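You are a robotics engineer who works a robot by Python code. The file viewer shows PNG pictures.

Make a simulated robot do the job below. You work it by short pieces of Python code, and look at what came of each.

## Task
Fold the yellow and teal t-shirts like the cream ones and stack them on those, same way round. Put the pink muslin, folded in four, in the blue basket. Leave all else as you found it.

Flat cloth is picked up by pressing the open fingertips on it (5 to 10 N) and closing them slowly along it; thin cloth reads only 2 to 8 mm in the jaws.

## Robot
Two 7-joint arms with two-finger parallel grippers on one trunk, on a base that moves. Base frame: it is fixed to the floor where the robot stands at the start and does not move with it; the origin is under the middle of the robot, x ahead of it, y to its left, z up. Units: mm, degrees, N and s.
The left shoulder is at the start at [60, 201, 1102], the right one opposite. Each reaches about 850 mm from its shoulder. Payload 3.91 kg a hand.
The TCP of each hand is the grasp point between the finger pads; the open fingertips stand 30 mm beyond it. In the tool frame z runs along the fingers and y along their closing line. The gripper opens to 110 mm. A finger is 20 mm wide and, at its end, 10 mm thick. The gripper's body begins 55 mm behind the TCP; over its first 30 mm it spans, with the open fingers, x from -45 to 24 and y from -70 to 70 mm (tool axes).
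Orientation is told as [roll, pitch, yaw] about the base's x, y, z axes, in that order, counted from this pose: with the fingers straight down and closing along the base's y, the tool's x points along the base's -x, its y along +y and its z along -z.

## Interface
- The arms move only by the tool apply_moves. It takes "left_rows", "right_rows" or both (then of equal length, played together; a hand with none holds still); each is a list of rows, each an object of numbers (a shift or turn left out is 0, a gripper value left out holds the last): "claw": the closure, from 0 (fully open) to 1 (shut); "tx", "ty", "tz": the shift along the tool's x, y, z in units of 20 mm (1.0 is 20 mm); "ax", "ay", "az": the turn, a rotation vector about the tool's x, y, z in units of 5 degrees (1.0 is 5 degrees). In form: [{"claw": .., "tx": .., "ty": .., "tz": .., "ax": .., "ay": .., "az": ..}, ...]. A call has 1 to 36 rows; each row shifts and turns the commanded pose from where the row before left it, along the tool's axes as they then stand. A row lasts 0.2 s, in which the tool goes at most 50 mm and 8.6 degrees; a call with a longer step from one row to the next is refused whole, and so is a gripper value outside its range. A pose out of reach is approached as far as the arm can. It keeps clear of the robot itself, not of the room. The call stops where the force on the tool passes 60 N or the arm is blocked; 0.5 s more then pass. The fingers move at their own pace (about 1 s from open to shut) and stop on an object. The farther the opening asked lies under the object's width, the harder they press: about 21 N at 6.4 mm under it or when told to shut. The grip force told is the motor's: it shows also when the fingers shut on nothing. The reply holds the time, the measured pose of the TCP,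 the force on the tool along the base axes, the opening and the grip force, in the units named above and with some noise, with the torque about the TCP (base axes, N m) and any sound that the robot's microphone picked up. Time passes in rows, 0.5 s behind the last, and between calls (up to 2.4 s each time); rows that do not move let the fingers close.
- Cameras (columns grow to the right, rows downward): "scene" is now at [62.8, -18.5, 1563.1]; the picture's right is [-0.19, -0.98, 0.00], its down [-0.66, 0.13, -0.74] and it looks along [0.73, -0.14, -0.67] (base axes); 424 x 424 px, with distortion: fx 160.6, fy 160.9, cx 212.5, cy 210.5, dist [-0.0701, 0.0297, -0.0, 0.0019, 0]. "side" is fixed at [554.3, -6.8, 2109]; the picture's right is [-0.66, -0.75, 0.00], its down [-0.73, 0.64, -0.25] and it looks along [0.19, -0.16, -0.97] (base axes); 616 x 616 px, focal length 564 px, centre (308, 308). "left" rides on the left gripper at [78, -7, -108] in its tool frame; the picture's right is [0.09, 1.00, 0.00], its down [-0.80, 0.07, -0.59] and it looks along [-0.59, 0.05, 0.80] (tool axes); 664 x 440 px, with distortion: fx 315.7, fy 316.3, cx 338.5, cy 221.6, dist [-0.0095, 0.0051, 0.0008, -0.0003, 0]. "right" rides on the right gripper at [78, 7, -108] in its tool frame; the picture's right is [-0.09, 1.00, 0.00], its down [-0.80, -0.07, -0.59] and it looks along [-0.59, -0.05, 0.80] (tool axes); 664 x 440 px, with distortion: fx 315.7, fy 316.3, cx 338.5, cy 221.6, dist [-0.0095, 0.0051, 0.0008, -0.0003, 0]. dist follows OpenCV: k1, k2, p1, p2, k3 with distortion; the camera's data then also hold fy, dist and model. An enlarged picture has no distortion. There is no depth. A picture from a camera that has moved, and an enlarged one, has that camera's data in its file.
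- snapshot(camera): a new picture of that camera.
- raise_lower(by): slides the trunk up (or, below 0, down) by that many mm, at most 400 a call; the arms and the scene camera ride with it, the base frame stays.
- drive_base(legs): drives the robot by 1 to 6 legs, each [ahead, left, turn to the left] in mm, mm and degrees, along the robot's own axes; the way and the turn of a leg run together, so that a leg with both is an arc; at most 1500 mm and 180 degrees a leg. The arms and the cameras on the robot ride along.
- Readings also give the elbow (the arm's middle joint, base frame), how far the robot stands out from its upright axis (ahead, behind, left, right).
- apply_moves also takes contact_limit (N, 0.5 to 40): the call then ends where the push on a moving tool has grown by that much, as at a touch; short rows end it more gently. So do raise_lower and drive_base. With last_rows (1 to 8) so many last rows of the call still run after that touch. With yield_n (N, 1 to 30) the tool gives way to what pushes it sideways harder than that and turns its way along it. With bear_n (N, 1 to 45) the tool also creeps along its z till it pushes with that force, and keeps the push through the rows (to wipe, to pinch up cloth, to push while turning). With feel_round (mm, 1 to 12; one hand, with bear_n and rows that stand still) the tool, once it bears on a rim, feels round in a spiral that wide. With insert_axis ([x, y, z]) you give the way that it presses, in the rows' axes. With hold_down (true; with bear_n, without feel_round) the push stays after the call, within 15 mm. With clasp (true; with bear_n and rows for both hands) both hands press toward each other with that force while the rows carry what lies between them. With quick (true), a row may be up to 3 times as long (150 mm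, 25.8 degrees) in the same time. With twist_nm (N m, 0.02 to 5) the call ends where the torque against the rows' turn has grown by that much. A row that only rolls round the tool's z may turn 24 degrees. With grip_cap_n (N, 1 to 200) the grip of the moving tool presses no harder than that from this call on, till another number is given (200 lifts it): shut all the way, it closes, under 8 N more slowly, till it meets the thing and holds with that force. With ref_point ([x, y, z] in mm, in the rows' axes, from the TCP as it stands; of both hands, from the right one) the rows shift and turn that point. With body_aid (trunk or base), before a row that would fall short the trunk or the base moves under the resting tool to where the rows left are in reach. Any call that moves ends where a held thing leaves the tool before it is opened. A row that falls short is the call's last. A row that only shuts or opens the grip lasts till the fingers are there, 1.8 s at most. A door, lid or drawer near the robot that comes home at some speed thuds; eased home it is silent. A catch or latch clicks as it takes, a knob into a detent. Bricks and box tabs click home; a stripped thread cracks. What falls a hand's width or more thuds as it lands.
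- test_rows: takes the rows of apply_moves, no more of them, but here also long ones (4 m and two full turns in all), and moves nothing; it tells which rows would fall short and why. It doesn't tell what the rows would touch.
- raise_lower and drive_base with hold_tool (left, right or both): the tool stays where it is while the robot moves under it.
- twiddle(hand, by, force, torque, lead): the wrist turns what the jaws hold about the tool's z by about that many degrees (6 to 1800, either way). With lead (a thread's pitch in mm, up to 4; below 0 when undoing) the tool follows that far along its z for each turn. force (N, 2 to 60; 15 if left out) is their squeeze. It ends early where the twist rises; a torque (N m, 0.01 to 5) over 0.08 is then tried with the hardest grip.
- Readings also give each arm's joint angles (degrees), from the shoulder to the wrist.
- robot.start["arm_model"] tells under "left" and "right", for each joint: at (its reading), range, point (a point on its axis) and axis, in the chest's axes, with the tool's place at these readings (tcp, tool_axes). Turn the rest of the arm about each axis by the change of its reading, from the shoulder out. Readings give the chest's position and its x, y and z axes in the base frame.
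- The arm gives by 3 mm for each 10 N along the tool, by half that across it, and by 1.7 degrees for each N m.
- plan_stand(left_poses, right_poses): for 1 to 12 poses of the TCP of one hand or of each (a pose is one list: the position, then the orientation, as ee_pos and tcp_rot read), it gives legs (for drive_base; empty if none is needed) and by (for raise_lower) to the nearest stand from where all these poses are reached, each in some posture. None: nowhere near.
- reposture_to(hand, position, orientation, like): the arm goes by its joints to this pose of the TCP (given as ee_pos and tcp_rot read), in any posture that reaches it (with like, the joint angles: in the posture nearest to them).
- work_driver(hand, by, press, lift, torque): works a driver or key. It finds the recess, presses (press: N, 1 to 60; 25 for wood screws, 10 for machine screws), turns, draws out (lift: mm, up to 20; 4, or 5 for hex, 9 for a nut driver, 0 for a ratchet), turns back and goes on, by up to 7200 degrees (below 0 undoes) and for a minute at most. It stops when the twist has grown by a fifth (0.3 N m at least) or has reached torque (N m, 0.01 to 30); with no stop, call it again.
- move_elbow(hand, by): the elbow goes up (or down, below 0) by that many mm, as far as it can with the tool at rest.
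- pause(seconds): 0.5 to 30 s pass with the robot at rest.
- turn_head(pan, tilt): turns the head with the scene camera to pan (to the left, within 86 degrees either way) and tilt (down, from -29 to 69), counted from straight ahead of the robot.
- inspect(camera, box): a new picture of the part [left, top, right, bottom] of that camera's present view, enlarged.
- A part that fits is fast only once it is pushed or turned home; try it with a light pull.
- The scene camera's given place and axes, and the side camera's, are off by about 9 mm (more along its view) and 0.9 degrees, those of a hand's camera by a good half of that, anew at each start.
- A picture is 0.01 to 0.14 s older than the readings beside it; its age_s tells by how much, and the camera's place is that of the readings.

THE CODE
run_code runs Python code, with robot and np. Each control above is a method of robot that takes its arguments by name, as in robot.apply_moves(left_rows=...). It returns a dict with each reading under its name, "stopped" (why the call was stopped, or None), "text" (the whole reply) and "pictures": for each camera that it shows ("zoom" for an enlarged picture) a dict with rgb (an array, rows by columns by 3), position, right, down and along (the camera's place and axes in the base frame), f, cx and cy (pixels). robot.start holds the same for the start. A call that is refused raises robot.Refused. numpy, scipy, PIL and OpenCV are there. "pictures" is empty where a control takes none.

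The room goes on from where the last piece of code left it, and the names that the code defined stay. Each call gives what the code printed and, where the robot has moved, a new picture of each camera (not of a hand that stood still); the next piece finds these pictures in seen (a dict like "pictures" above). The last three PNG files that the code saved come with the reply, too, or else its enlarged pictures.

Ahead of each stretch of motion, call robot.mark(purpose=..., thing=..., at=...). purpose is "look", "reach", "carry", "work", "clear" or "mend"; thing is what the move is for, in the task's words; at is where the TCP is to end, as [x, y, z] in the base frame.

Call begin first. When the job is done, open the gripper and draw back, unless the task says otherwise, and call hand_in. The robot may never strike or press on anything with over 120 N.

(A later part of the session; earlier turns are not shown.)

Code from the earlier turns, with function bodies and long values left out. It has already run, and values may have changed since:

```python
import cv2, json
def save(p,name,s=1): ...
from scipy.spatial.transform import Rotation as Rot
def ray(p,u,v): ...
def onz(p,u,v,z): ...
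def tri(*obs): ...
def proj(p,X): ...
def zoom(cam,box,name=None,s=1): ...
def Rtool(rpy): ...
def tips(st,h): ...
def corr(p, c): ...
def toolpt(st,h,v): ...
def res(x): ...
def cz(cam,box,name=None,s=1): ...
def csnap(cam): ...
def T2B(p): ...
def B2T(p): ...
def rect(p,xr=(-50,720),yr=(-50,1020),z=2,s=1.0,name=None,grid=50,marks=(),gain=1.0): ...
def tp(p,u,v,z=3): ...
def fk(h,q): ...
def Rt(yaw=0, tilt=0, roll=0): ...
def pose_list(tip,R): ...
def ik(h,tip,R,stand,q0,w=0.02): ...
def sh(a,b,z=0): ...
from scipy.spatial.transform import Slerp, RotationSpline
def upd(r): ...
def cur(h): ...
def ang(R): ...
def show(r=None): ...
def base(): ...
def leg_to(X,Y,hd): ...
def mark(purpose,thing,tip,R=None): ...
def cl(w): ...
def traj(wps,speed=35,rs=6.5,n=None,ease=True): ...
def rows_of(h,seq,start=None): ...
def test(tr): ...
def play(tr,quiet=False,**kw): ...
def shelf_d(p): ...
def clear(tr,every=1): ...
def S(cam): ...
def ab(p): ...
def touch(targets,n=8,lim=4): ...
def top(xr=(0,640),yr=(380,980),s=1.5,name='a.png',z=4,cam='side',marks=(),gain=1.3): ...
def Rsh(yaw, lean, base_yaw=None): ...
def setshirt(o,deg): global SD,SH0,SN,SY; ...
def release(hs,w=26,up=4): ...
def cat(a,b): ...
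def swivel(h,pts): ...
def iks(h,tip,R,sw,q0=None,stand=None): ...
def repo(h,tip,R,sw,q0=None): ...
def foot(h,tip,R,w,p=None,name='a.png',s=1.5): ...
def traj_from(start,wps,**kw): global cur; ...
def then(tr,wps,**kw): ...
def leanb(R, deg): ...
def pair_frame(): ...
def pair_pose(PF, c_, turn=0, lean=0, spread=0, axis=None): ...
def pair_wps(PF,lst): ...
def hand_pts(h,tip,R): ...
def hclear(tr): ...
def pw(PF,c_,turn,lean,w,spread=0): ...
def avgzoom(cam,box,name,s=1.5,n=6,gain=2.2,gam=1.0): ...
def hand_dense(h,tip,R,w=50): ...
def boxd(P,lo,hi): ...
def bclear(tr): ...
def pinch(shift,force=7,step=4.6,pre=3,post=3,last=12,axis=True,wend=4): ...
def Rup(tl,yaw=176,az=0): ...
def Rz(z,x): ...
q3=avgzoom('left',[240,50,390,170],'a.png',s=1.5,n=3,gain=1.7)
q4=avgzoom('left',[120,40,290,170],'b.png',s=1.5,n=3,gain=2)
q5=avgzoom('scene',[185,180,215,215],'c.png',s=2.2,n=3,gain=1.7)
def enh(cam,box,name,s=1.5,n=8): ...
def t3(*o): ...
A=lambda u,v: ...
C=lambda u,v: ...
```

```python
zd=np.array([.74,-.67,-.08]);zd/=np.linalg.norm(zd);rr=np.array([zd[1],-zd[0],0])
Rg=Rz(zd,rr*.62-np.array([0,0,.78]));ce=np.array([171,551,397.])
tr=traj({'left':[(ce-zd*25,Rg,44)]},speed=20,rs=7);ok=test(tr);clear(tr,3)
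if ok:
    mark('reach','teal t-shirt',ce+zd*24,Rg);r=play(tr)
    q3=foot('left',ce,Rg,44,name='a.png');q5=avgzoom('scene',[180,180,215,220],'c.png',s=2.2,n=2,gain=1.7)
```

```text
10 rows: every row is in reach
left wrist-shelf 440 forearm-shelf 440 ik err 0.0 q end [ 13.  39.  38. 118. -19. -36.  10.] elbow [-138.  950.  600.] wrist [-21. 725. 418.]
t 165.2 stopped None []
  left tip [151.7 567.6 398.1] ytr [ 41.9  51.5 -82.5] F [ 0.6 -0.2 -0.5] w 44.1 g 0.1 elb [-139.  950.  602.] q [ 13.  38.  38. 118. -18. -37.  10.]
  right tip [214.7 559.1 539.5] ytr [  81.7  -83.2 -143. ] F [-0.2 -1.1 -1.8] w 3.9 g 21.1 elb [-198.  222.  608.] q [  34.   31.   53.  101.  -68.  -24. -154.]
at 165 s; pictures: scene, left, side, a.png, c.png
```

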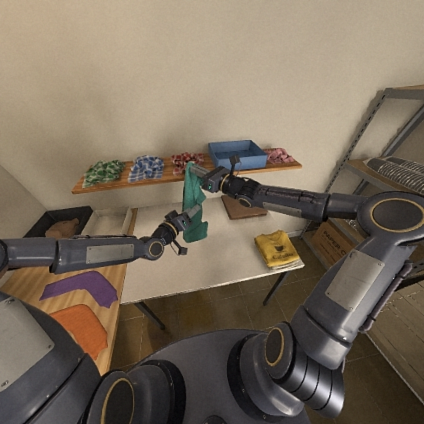

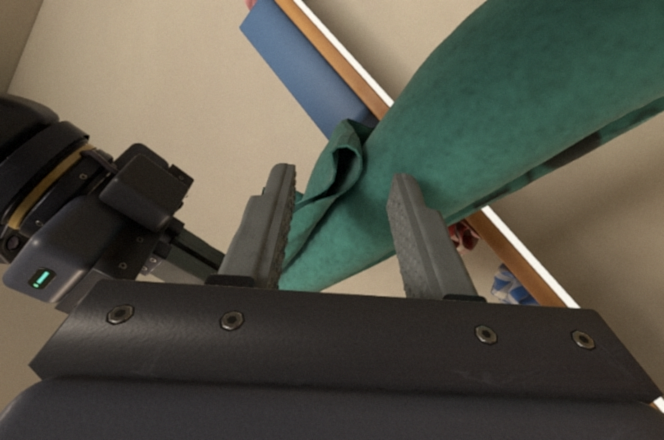

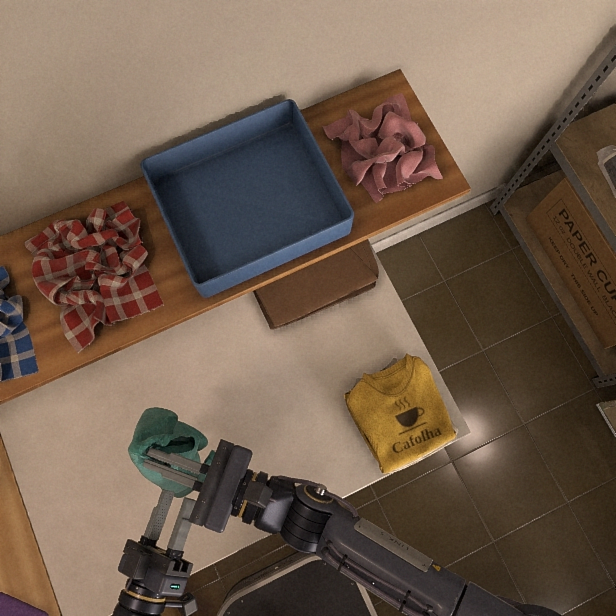

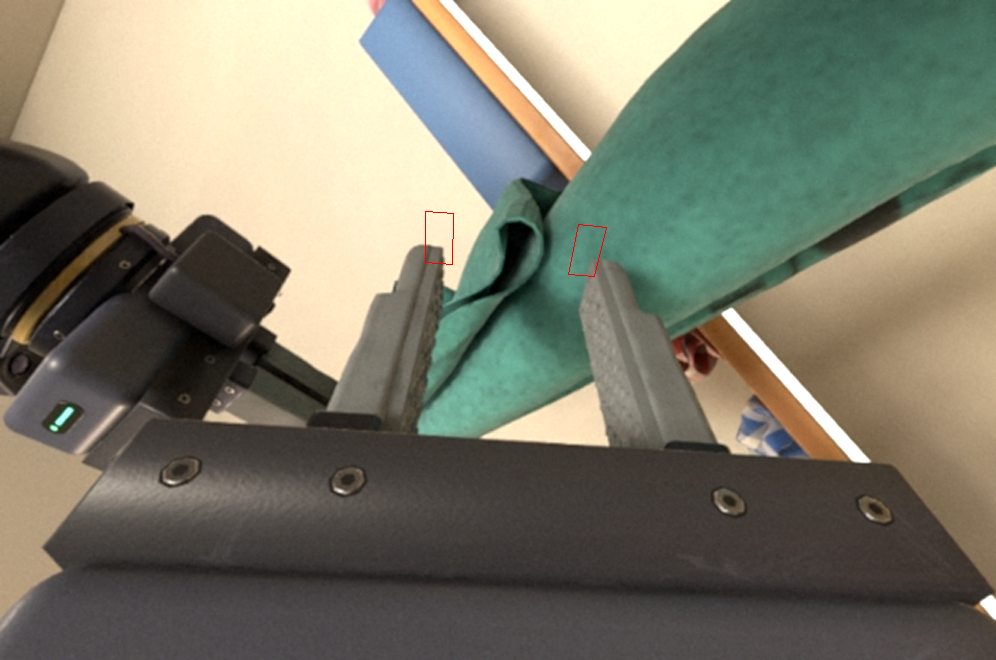

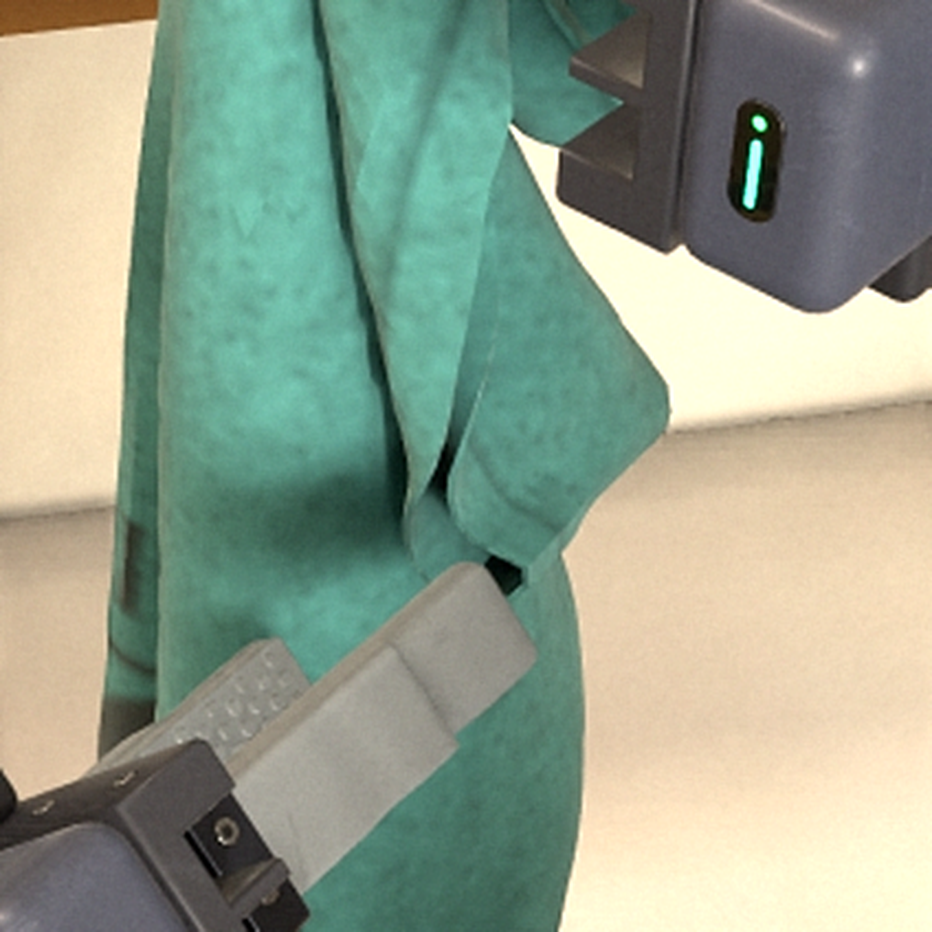

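```python
yv=Rg[:,1];c2=ce-yv*7
tr={'left':[(c2-zd*15,Rg,44),(c2-zd*3,Rg,44),(c2+zd*8,Rg,44),(c2+zd*17,Rg,44),(c2+zd*22,Rg,44),(c2+zd*23+yv*2,Rg,28),(c2+zd*23+yv*4,Rg,16),(c2+zd*23+yv*5,Rg,0),(c2+zd*23+yv*5,Rg,0),(c2+zd*23+yv*5,Rg,0)]}
r=play(tr)
avgzoom('left',[230,60,450,260],'a.png',s=1.4,n=2,gain=1.7);q5=avgzoom('scene',[175,165,225,230],'c.png',s=2.2,n=2,gain=1.7)
```

```text
t 167.3 stopped None []
  left tip [187.3 534.2 397.1] ytr [ 41.9  51.  -82.6] F [ 0.  -0.1 -0.5] w 2.0 g 20.9 elb [-109.  925.  587.] q [  7.  44.  36. 109. -16. -34.   7.]
  right tip [214.8 558.9 539.5] ytr [  81.7  -83.2 -143. ] F [-0.4 -1.  -1.7] w 3.9 g 20.9 elb [-198.  222.  608.] q [  34.   31.   53.  101.  -68.  -24. -154.]
at 168 s; pictures: scene, left, side, a.png, c.png
```

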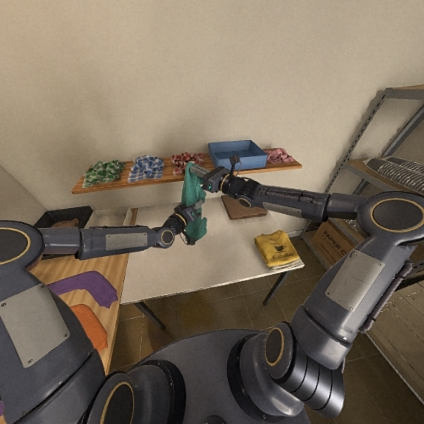

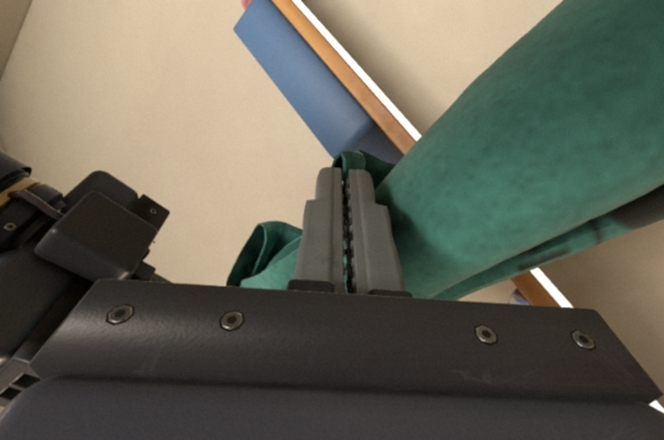

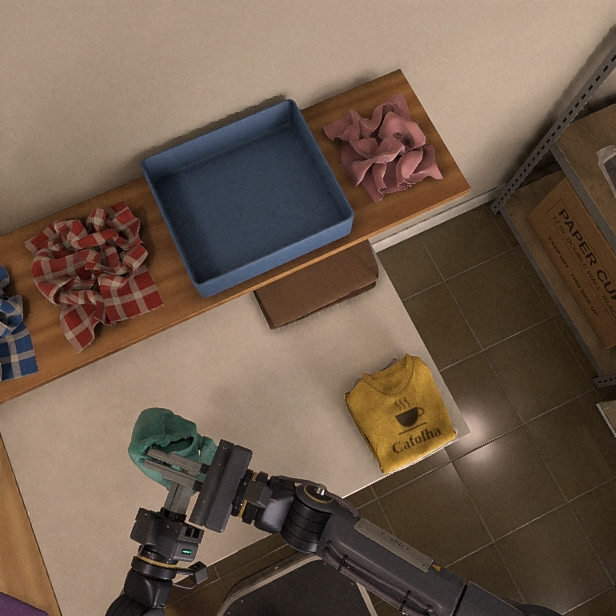

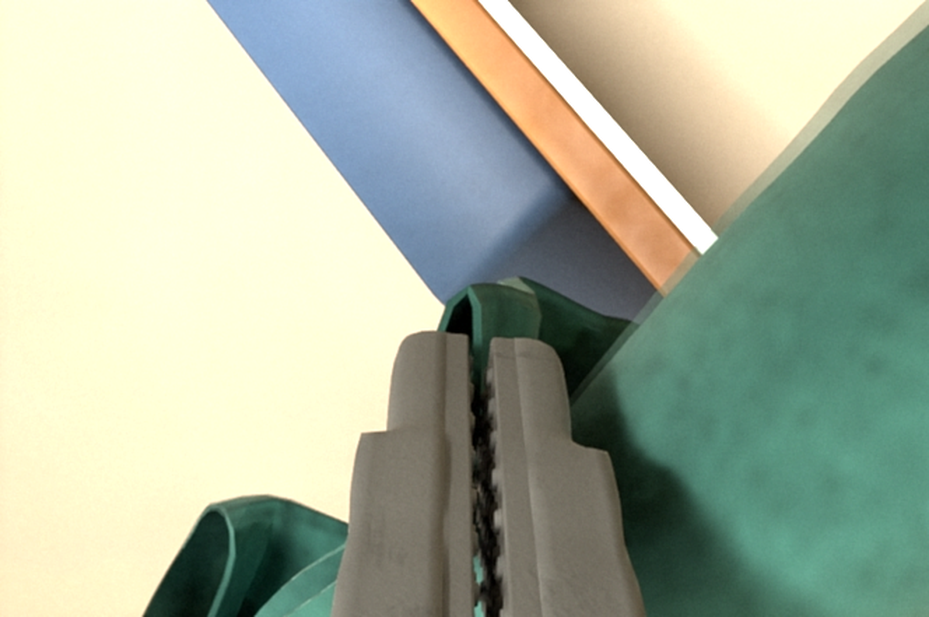

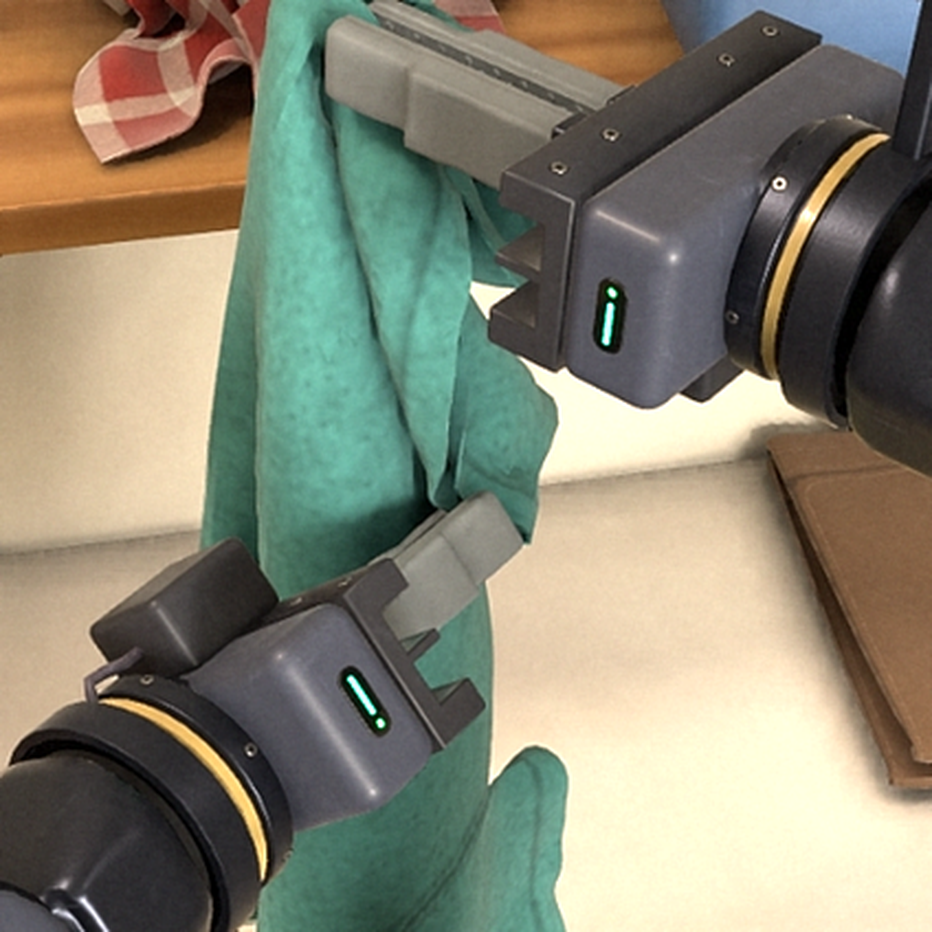

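```python
RLh=Rsh(-90,60,0)
p,R=cur('left');Rm=Slerp([0,1],Rot.from_matrix([R,RLh]))(.5).as_matrix()
tr=traj({'left':[(np.array([165,620,425.]),Rm),(np.array([180,700,520.]),RLh)]},speed=24,rs=8);ok=test(tr);clear(tr,3)
if ok:
    mark('work','teal t-shirt',[180,700,520],RLh);r=play(tr)
    avgzoom('left',[200,60,480,280],'a.png',s=1.4,n=1,gain=1.7);q5=avgzoom('scene',[135,150,235,260],'c.png',s=2.2,n=1,gain=1.7)
```

```text
18 rows: every row is in reach
left wrist-shelf 406 forearm-shelf 406 ik err 0.0 q end [-55.  16. -29.  98. -58.  30. -23.] elbow [-288.  852.  699.] wrist [-23. 703. 627.]
t 173.5 stopped None []
  left tip [179.5 698.8 520.5] ytr [-90.   -0.   60.2] F [ 0.6 -3.6 -0.8] w 2.0 g 20.7 elb [-311.  809.  704.] q [-76.  21. -56.  97. -46.  26. -37.]
  right tip [214.4 560.3 539.9] ytr [  82.2  -83.  -142.7] F [-1.   2.2 -1.8] w 3.9 g 21.1 elb [-197.  222.  607.] q [  34.   31.   53.  100.  -68.  -24. -154.]
at 174 s; pictures: scene, left, side, a.png, c.png
```

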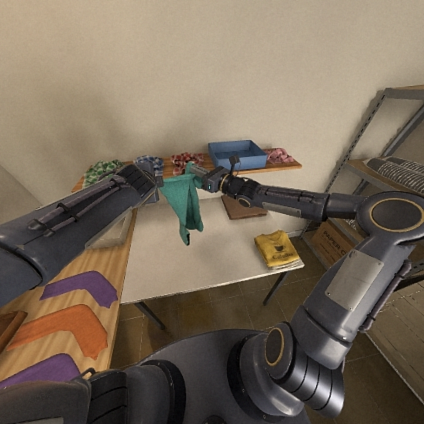

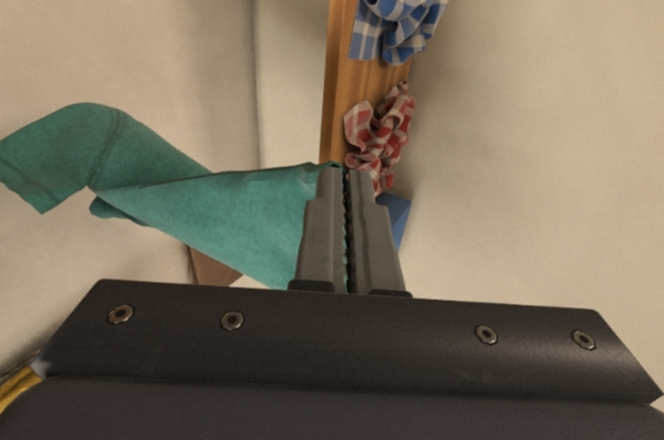

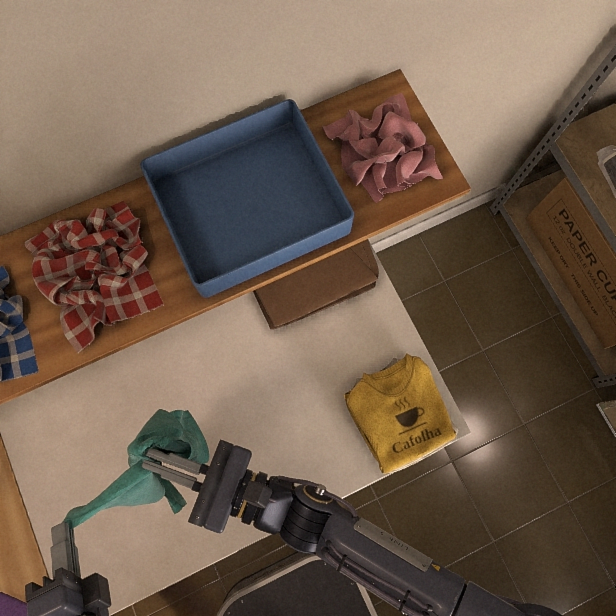

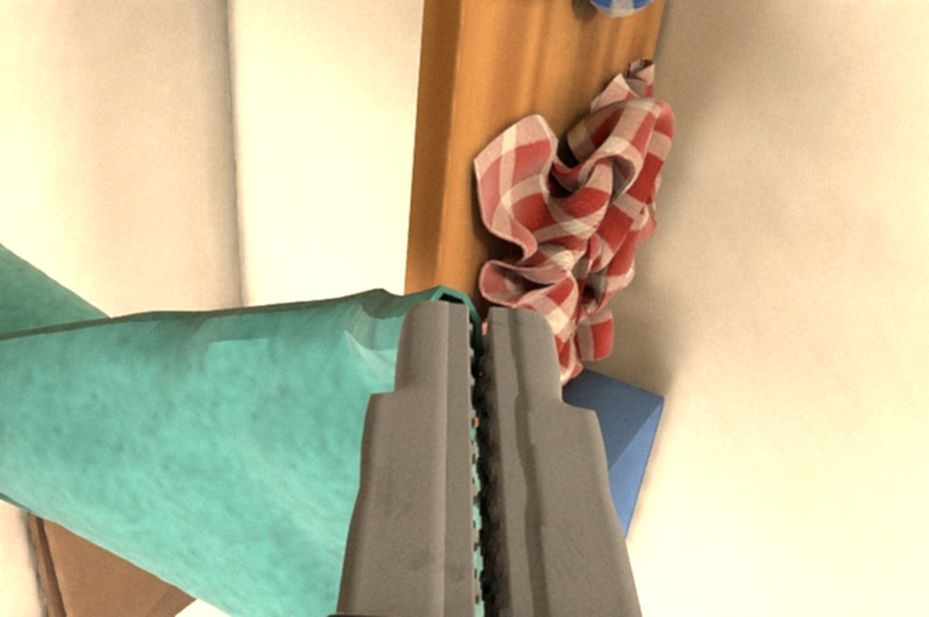

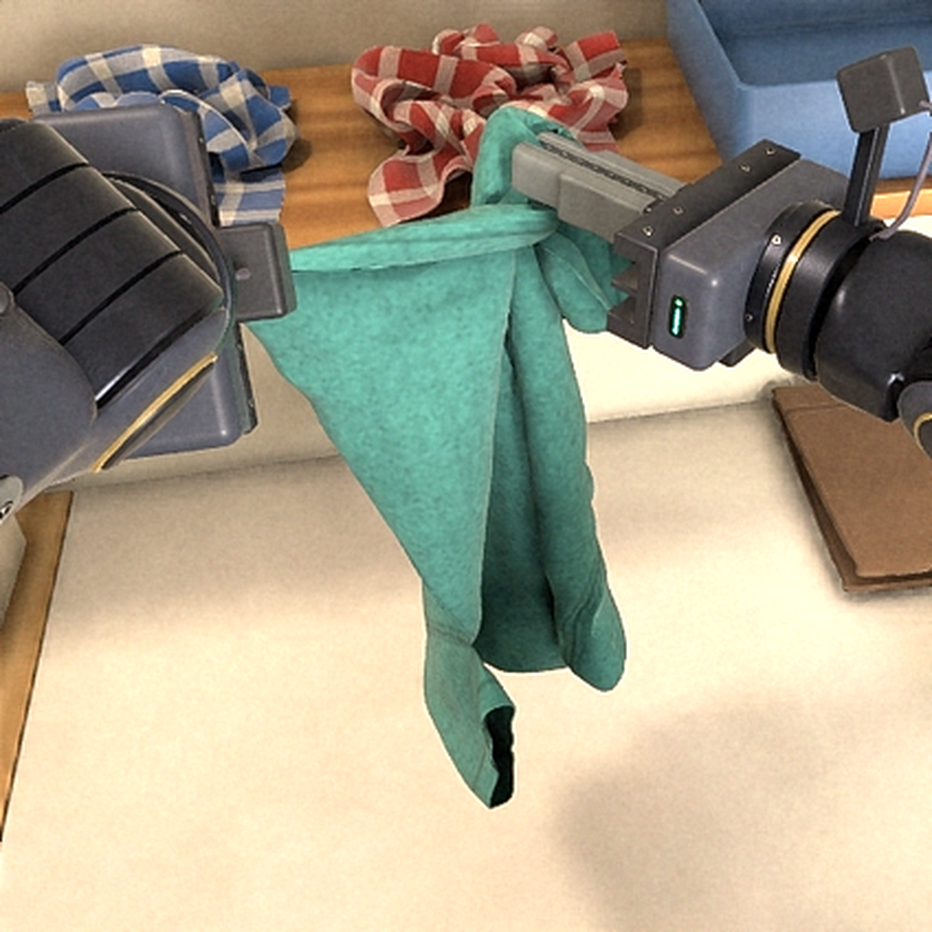

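```python
avgzoom('scene',[160,165,210,250],'a.png',s=2.4,n=4,gain=1.6);avgzoom('left',[0,80,330,300],'b.png',s=1.5,n=4,gain=1.7);avgzoom('side',[55,395,225,545],'c.png',s=1.6,n=3,gain=1.7)
```

```text
at 176 s; pictures: a.png, b.png, c.png
```

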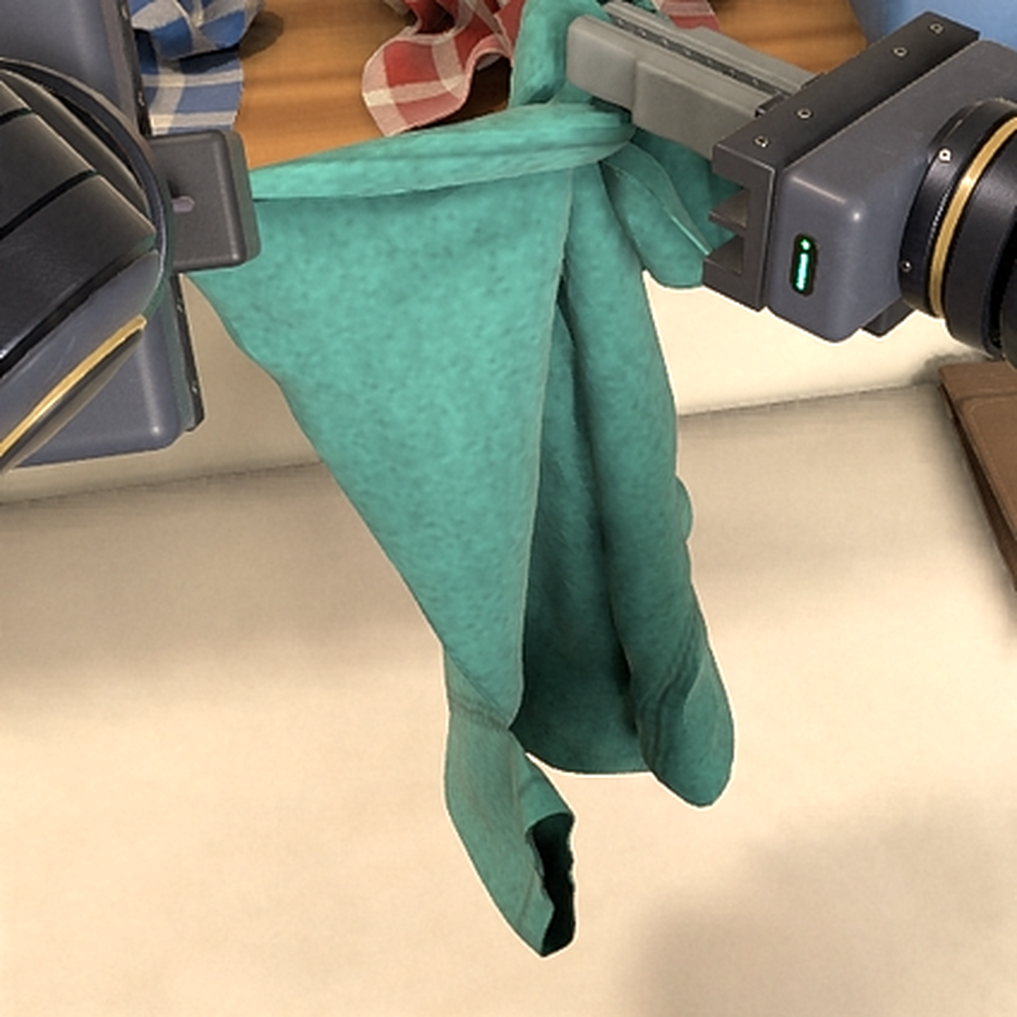

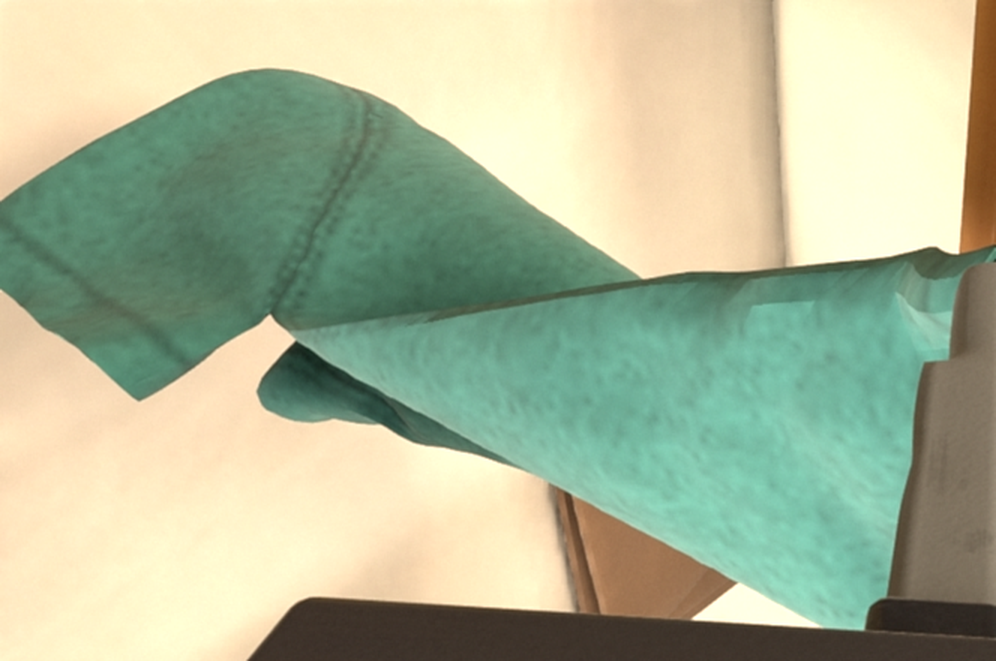

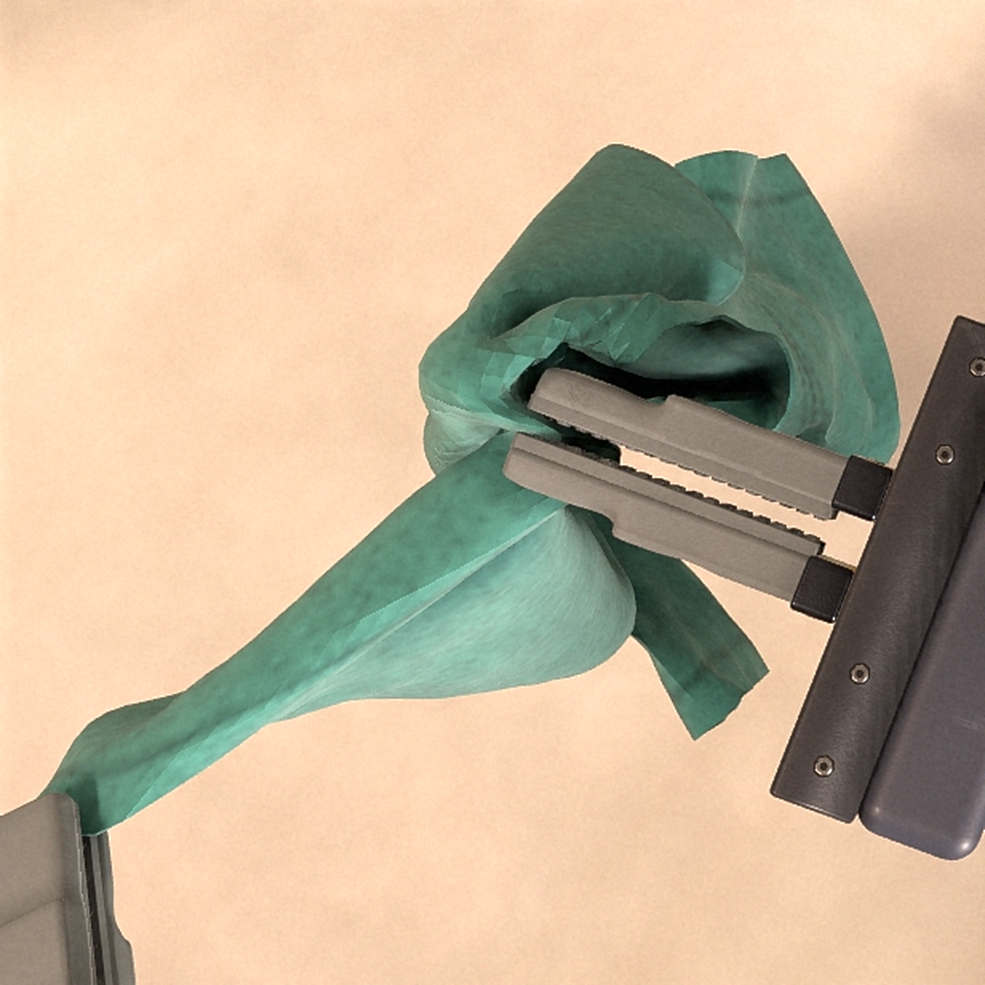

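```python
pr,Rr2=cur('right');pl,Rl=cur('left')
t1={'left':[(pl+[2,-8,2],Rl,None),(pl+[3,-12,8],Rl,None),(pl+[4,-14,18],Rl,None)],'right':[(pr,Rr2,20),(pr,Rr2,40),(pr-Rr2[:,2]*8,Rr2,50)]}
zr=np.array([.72,.66,-.2]);Rg=Rz(zr,[0,0,-1])
def roll(R,d): return R@Rot.from_euler('z',d,degrees=True).as_matrix()
for d in (90,-90):
    print(d,iks('right',np.array([110,470,430.]),roll(Rz([.7,.7,-.05],[0,0,1]),d),50)[0].round())
print(iks('right',np.array([100,540,340.]),Rg,45,[10,40,40,110,-40,-20,20])[0].round())
```

```text
90 [ 72.  30.  71. 122. -87. -28. -64.]
-90 [  78.   49.   92.  122. -164.   -3. -172.]
[ 45.  34.  49. 130. -43. -30. -18.]
at 176 s; pictures: none, as the robot has not moved
```

```python
Rmid=roll(Rz([.7,.7,-.1],[0,0,1]),90)
tr=then(t1,{'left':[(np.array([195,672,560.]),Rl),(np.array([205,660,590.]),Rl),(np.array([210,650,600.]),Rl)],
 'right':[(pr-Rr2[:,2]*60+[0,-10,0],roll(Rr2,20),50),(np.array([120,470,450.]),Rmid,50),(np.array([100,490,350.]),Rg,50)]},speed=35,rs=8)
ok=test(tr);clear(tr,3)
if ok:
    mark('reach','teal t-shirt',[190,620,300],Rg);r=play(tr)
```

```text
28 rows: every row is in reach
left wrist-shelf 509 forearm-shelf 509 ik err 0.0 q end [-66.  28. -43.  74. -33.  41. -51.] elbow [-277.  780.  697.] wrist [  6. 650. 717.]
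right wrist-shelf 392 forearm-shelf 392 ik err 0.0 q end [ 61.  32.  58. 128. -65. -25.   0.] elbow [-255.  166.  583.] wrist [-70. 334. 397.]
wrist-wrist 327 elbows 569
t 182.4 stopped None []
  left tip [210.2 652.2 598.2] ytr [-89.7   0.1  60.1] F [ 0.2  0.1 -1.1] w 2.0 g 20.4 elb [-279.  784.  699.] q [-66.  27. -43.  75. -34.  41. -49.]
  right tip [101.3 489.7 349.8] ytr [41.8 78.4  0.3] F [-0.1 -0.9 -1.2] w 50.3 g 0.1 elb [-256.  159.  576.] q [ 63.  34.  61. 129. -62. -23.  -4.]
at 182 s; pictures: scene, right, left, side
```

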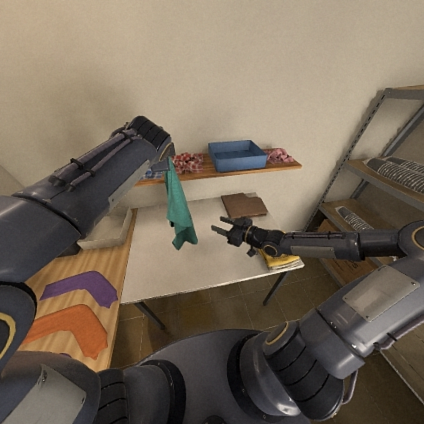

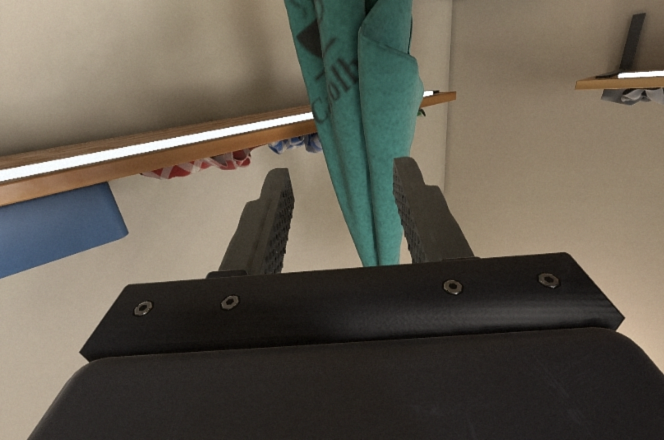

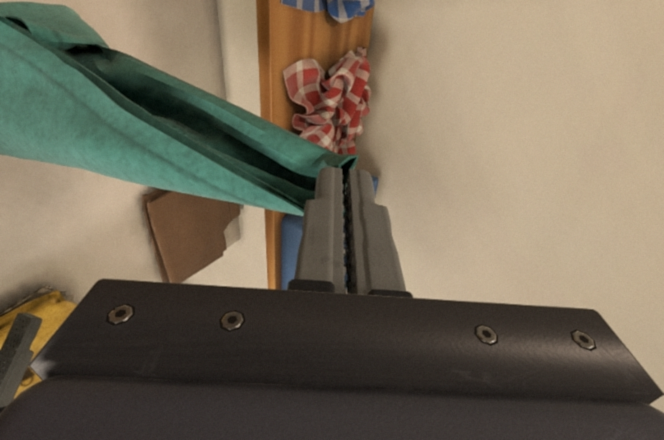

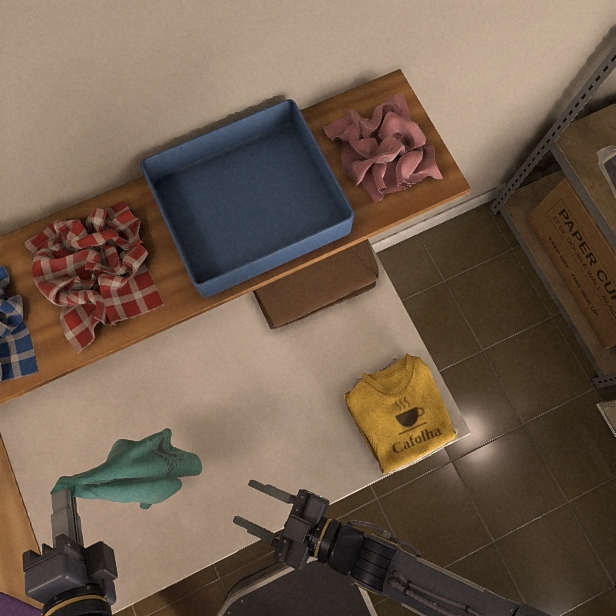

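```python
q1=avgzoom('scene',[150,150,215,258],'a.png',s=2.4,n=3,gain=1.6);q2=avgzoom('left',[0,0,360,240],'b.png',s=1.5,n=3,gain=1.8);q3=avgzoom('side',[50,395,210,535],'c.png',s=1.6,n=3,gain=1.7)
```

```text
at 183 s; pictures: a.png, b.png, c.png
```

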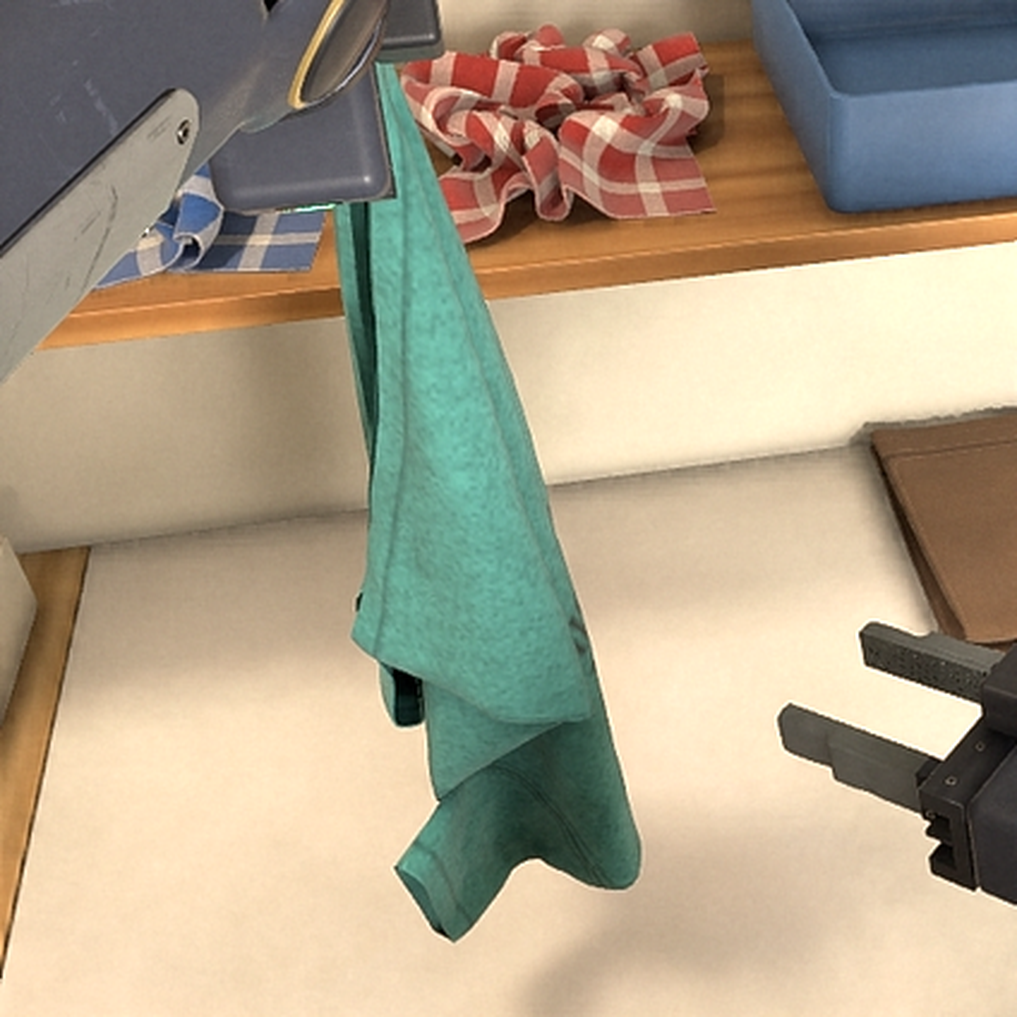

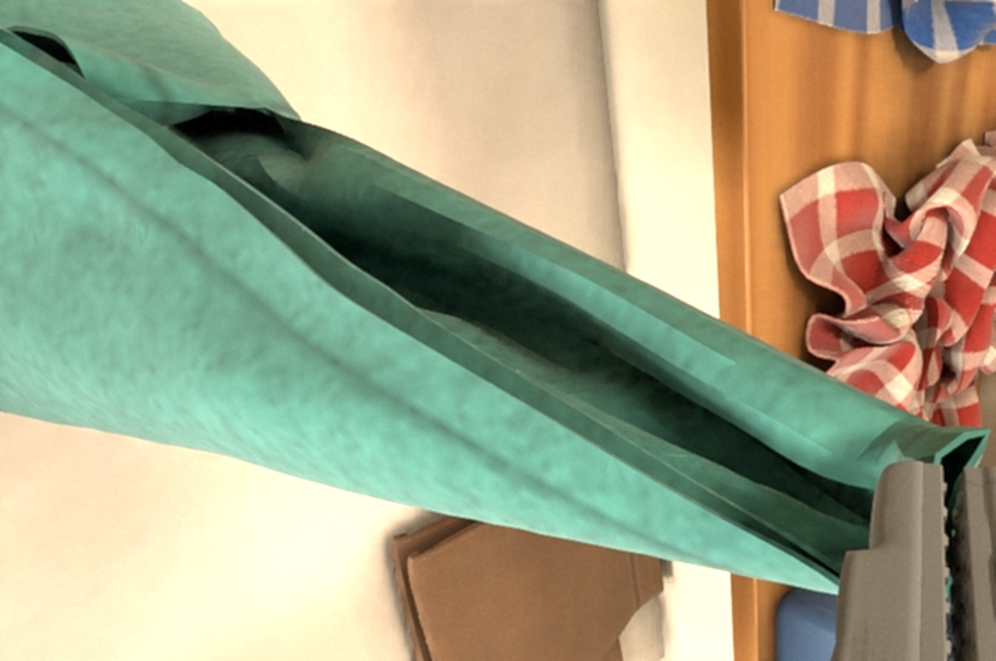

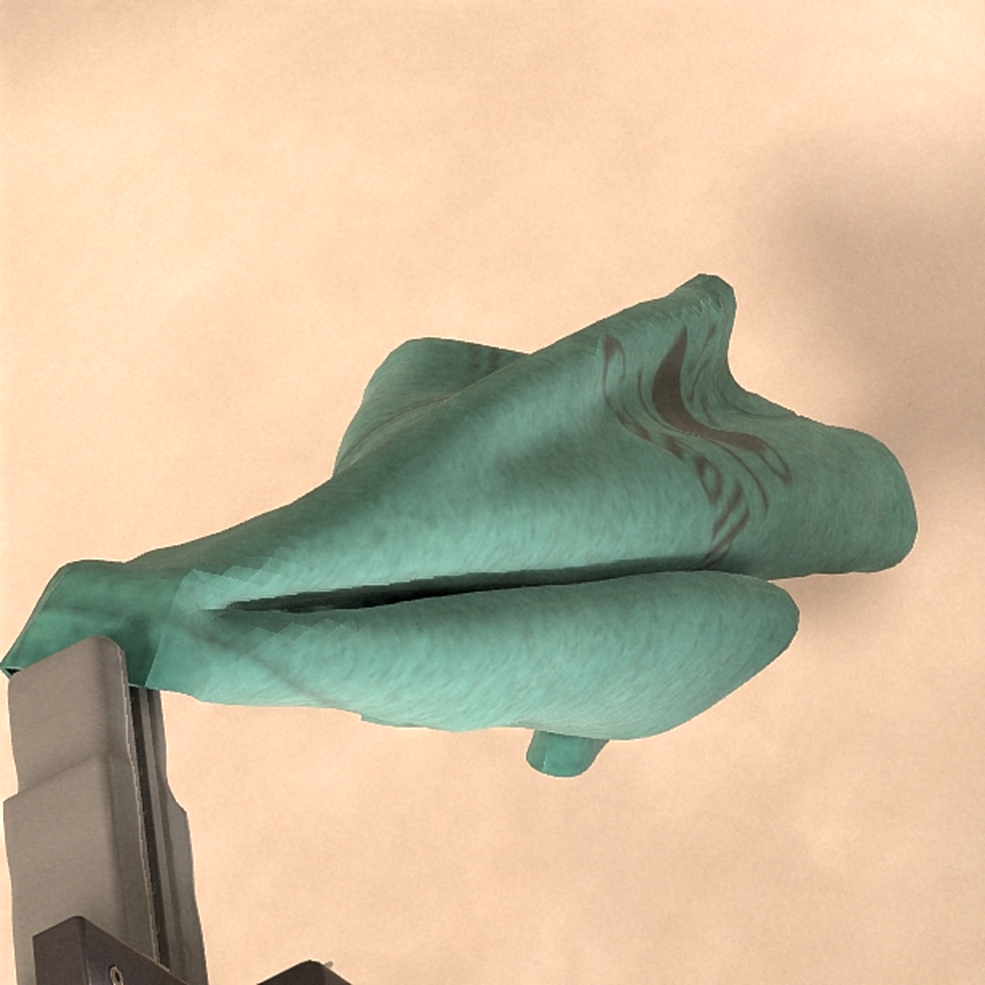

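```python
q4=avgzoom('right',[270,0,470,200],'a.png',s=1.5,n=3,gain=1.9)
A=lambda u,v:(q1,u/2.4,v/2.4);Sd=lambda u,v:(q3,u/1.6,v/1.6)
print('tip',t3(A(352,637),Sd(360,718)),t3(A(352,637),Sd(470,730)))
print('fold',t3(A(588,716),Sd(798,620)))
o,d=ray(*A(352,637));P=np.array([o+d*t for t in (600,630,660,690,720)]);print(B2T(P).round(),proj(q4,P)*1.5,proj(q3,P)*1.6)
```

```text
tip (array([196.6, 697.1, 325.1]), [0.5, 0.5]) (array([181.8, 682. , 333.9]), [12.6, 12.6])
fold (array([171. , 591.9, 273.6]), [1.1, 1.1])
[[103. 678. 413.]
 [124. 683. 393.]
 [146. 687. 372.]
 [168. 691. 352.]
 [189. 695. 332.]] [[917.97508229 631.2683466 ]
 [857.68529189 546.70325387]
 [800.92887841 467.09422991]
 [747.40406631 392.01799115]
 [696.84249379 321.09812163]] [[ 448.25233887 1080.96661908]
 [ 426.9992853   989.26091073]
 [ 406.88134942  902.45317017]
 [ 387.80995726  820.1612058 ]
 [ 369.70551655  742.04158153]]
at 183 s; pictures: a.png
```

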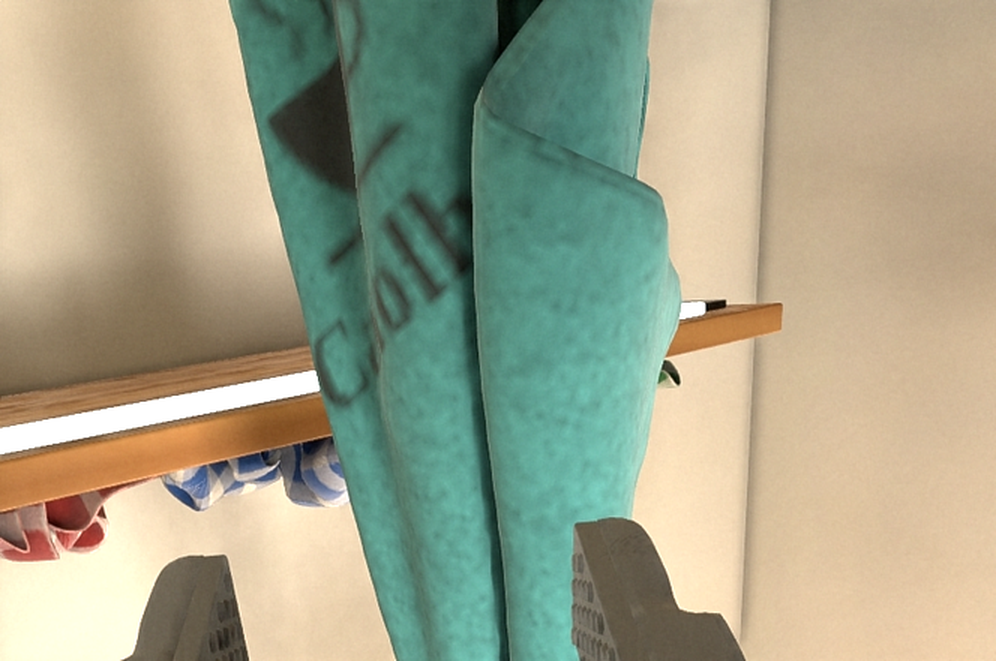

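```python
wl=[(np.array([200,675,597.]),Rsh(-45,48,0)),(np.array([188,700,592.]),Rsh(5,36,0)),(np.array([178,712,590.]),Rsh(55,30,0))]
Rg=Rz([.85,.4,-.35],[0,0,-1]);pr,Rr2=cur('right')
wr=[(pr+[-15,10,0],Rr2),(np.array([70,540,355.]),Rg),(np.array([55,590,360.]),Rg)]
tr=traj({'left':wl,'right':wr},speed=30,rs=7.5);ok=test(tr);clear(tr,3)
if ok:
    mark('work','teal t-shirt',*wl[-1]);r=play(tr)
```

```text
22 rows: every row is in reach
left wrist-shelf 529 forearm-shelf 529 ik err 0.0 q end [-55.  37. -58.  48.   8.  82.  62.] elbow [-227.  749.  679.] wrist [ 61. 712. 794.]
right wrist-shelf 487 forearm-shelf 487 ik err 0.0 q end [  8.  21.  40. 139.  27. -43. -47.] elbow [-224.  287.  659.] wrist [-144.  496.  442.]
wrist-wrist 457 elbows 463
t 188.5 stopped None []
  left tip [178.2 711.4 590.4] ytr [ 58.5  16.6 -25.1] F [ 0.  -0.1 -0.6] w 2.0 g 21.5 elb [-228.  750.  679.] q [-56.  37. -58.  48.   8.  82.  62.]
  right tip [ 54.5 590.  359.4] ytr [26.  69.3 -0.5] F [-0.3 -0.9 -0.4] w 50.3 g 0.0 elb [-230.  290.  662.] q [  7.  20.  39. 140.  26. -42. -46.]
at 189 s; pictures: scene, right, left, side
```

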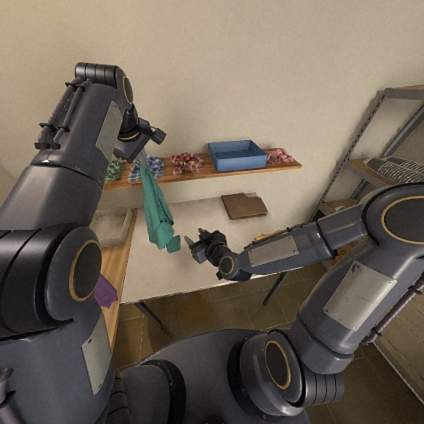

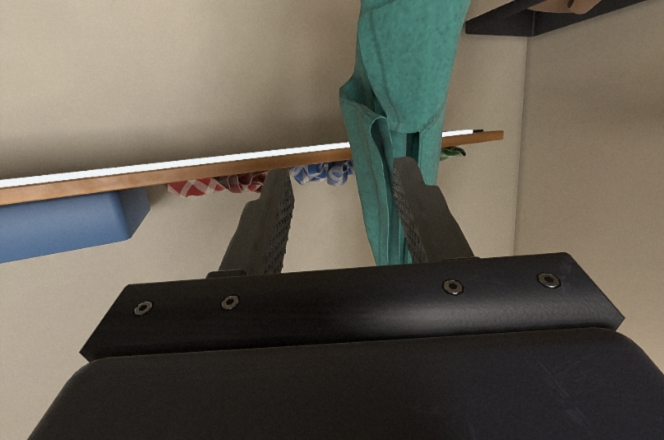

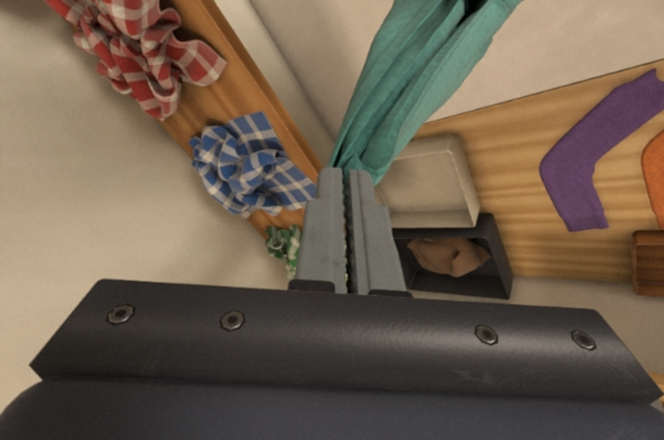

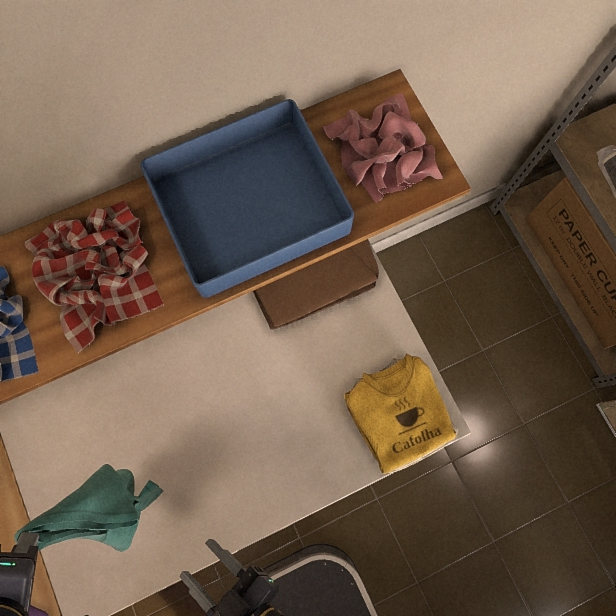

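```python
print(cur('left')[0], cur('right')[0], base())
for c in ['right','scene','side','left']:
    p=csnap(c); save(p['rgb'],c+'_now.png') if False else None
```

```text
[178.17107171 711.36920232 590.36518932] [ 54.51207098 590.00067854 359.39615846] [-401.48269081  612.45890391    0.          367.2       ]
at 189 s; pictures: none, as the robot has not moved
```

```python
pr=avgzoom('right',[0,0,664,440],'r.png',s=1.5,gain=1.4)
ps=avgzoom('scene',[110,130,260,300],'s.png',s=1.5,gain=1.4)
pd=avgzoom('side',[120,100,400,380],'d.png',s=1.5,gain=1.4)
for p in (pr,ps,pd): print(p['rgb'].shape)
```

```text
(441, 664, 3)
(424, 424, 3)
(616, 616, 3)
at 189 s; pictures: r.png, s.png, d.png
```

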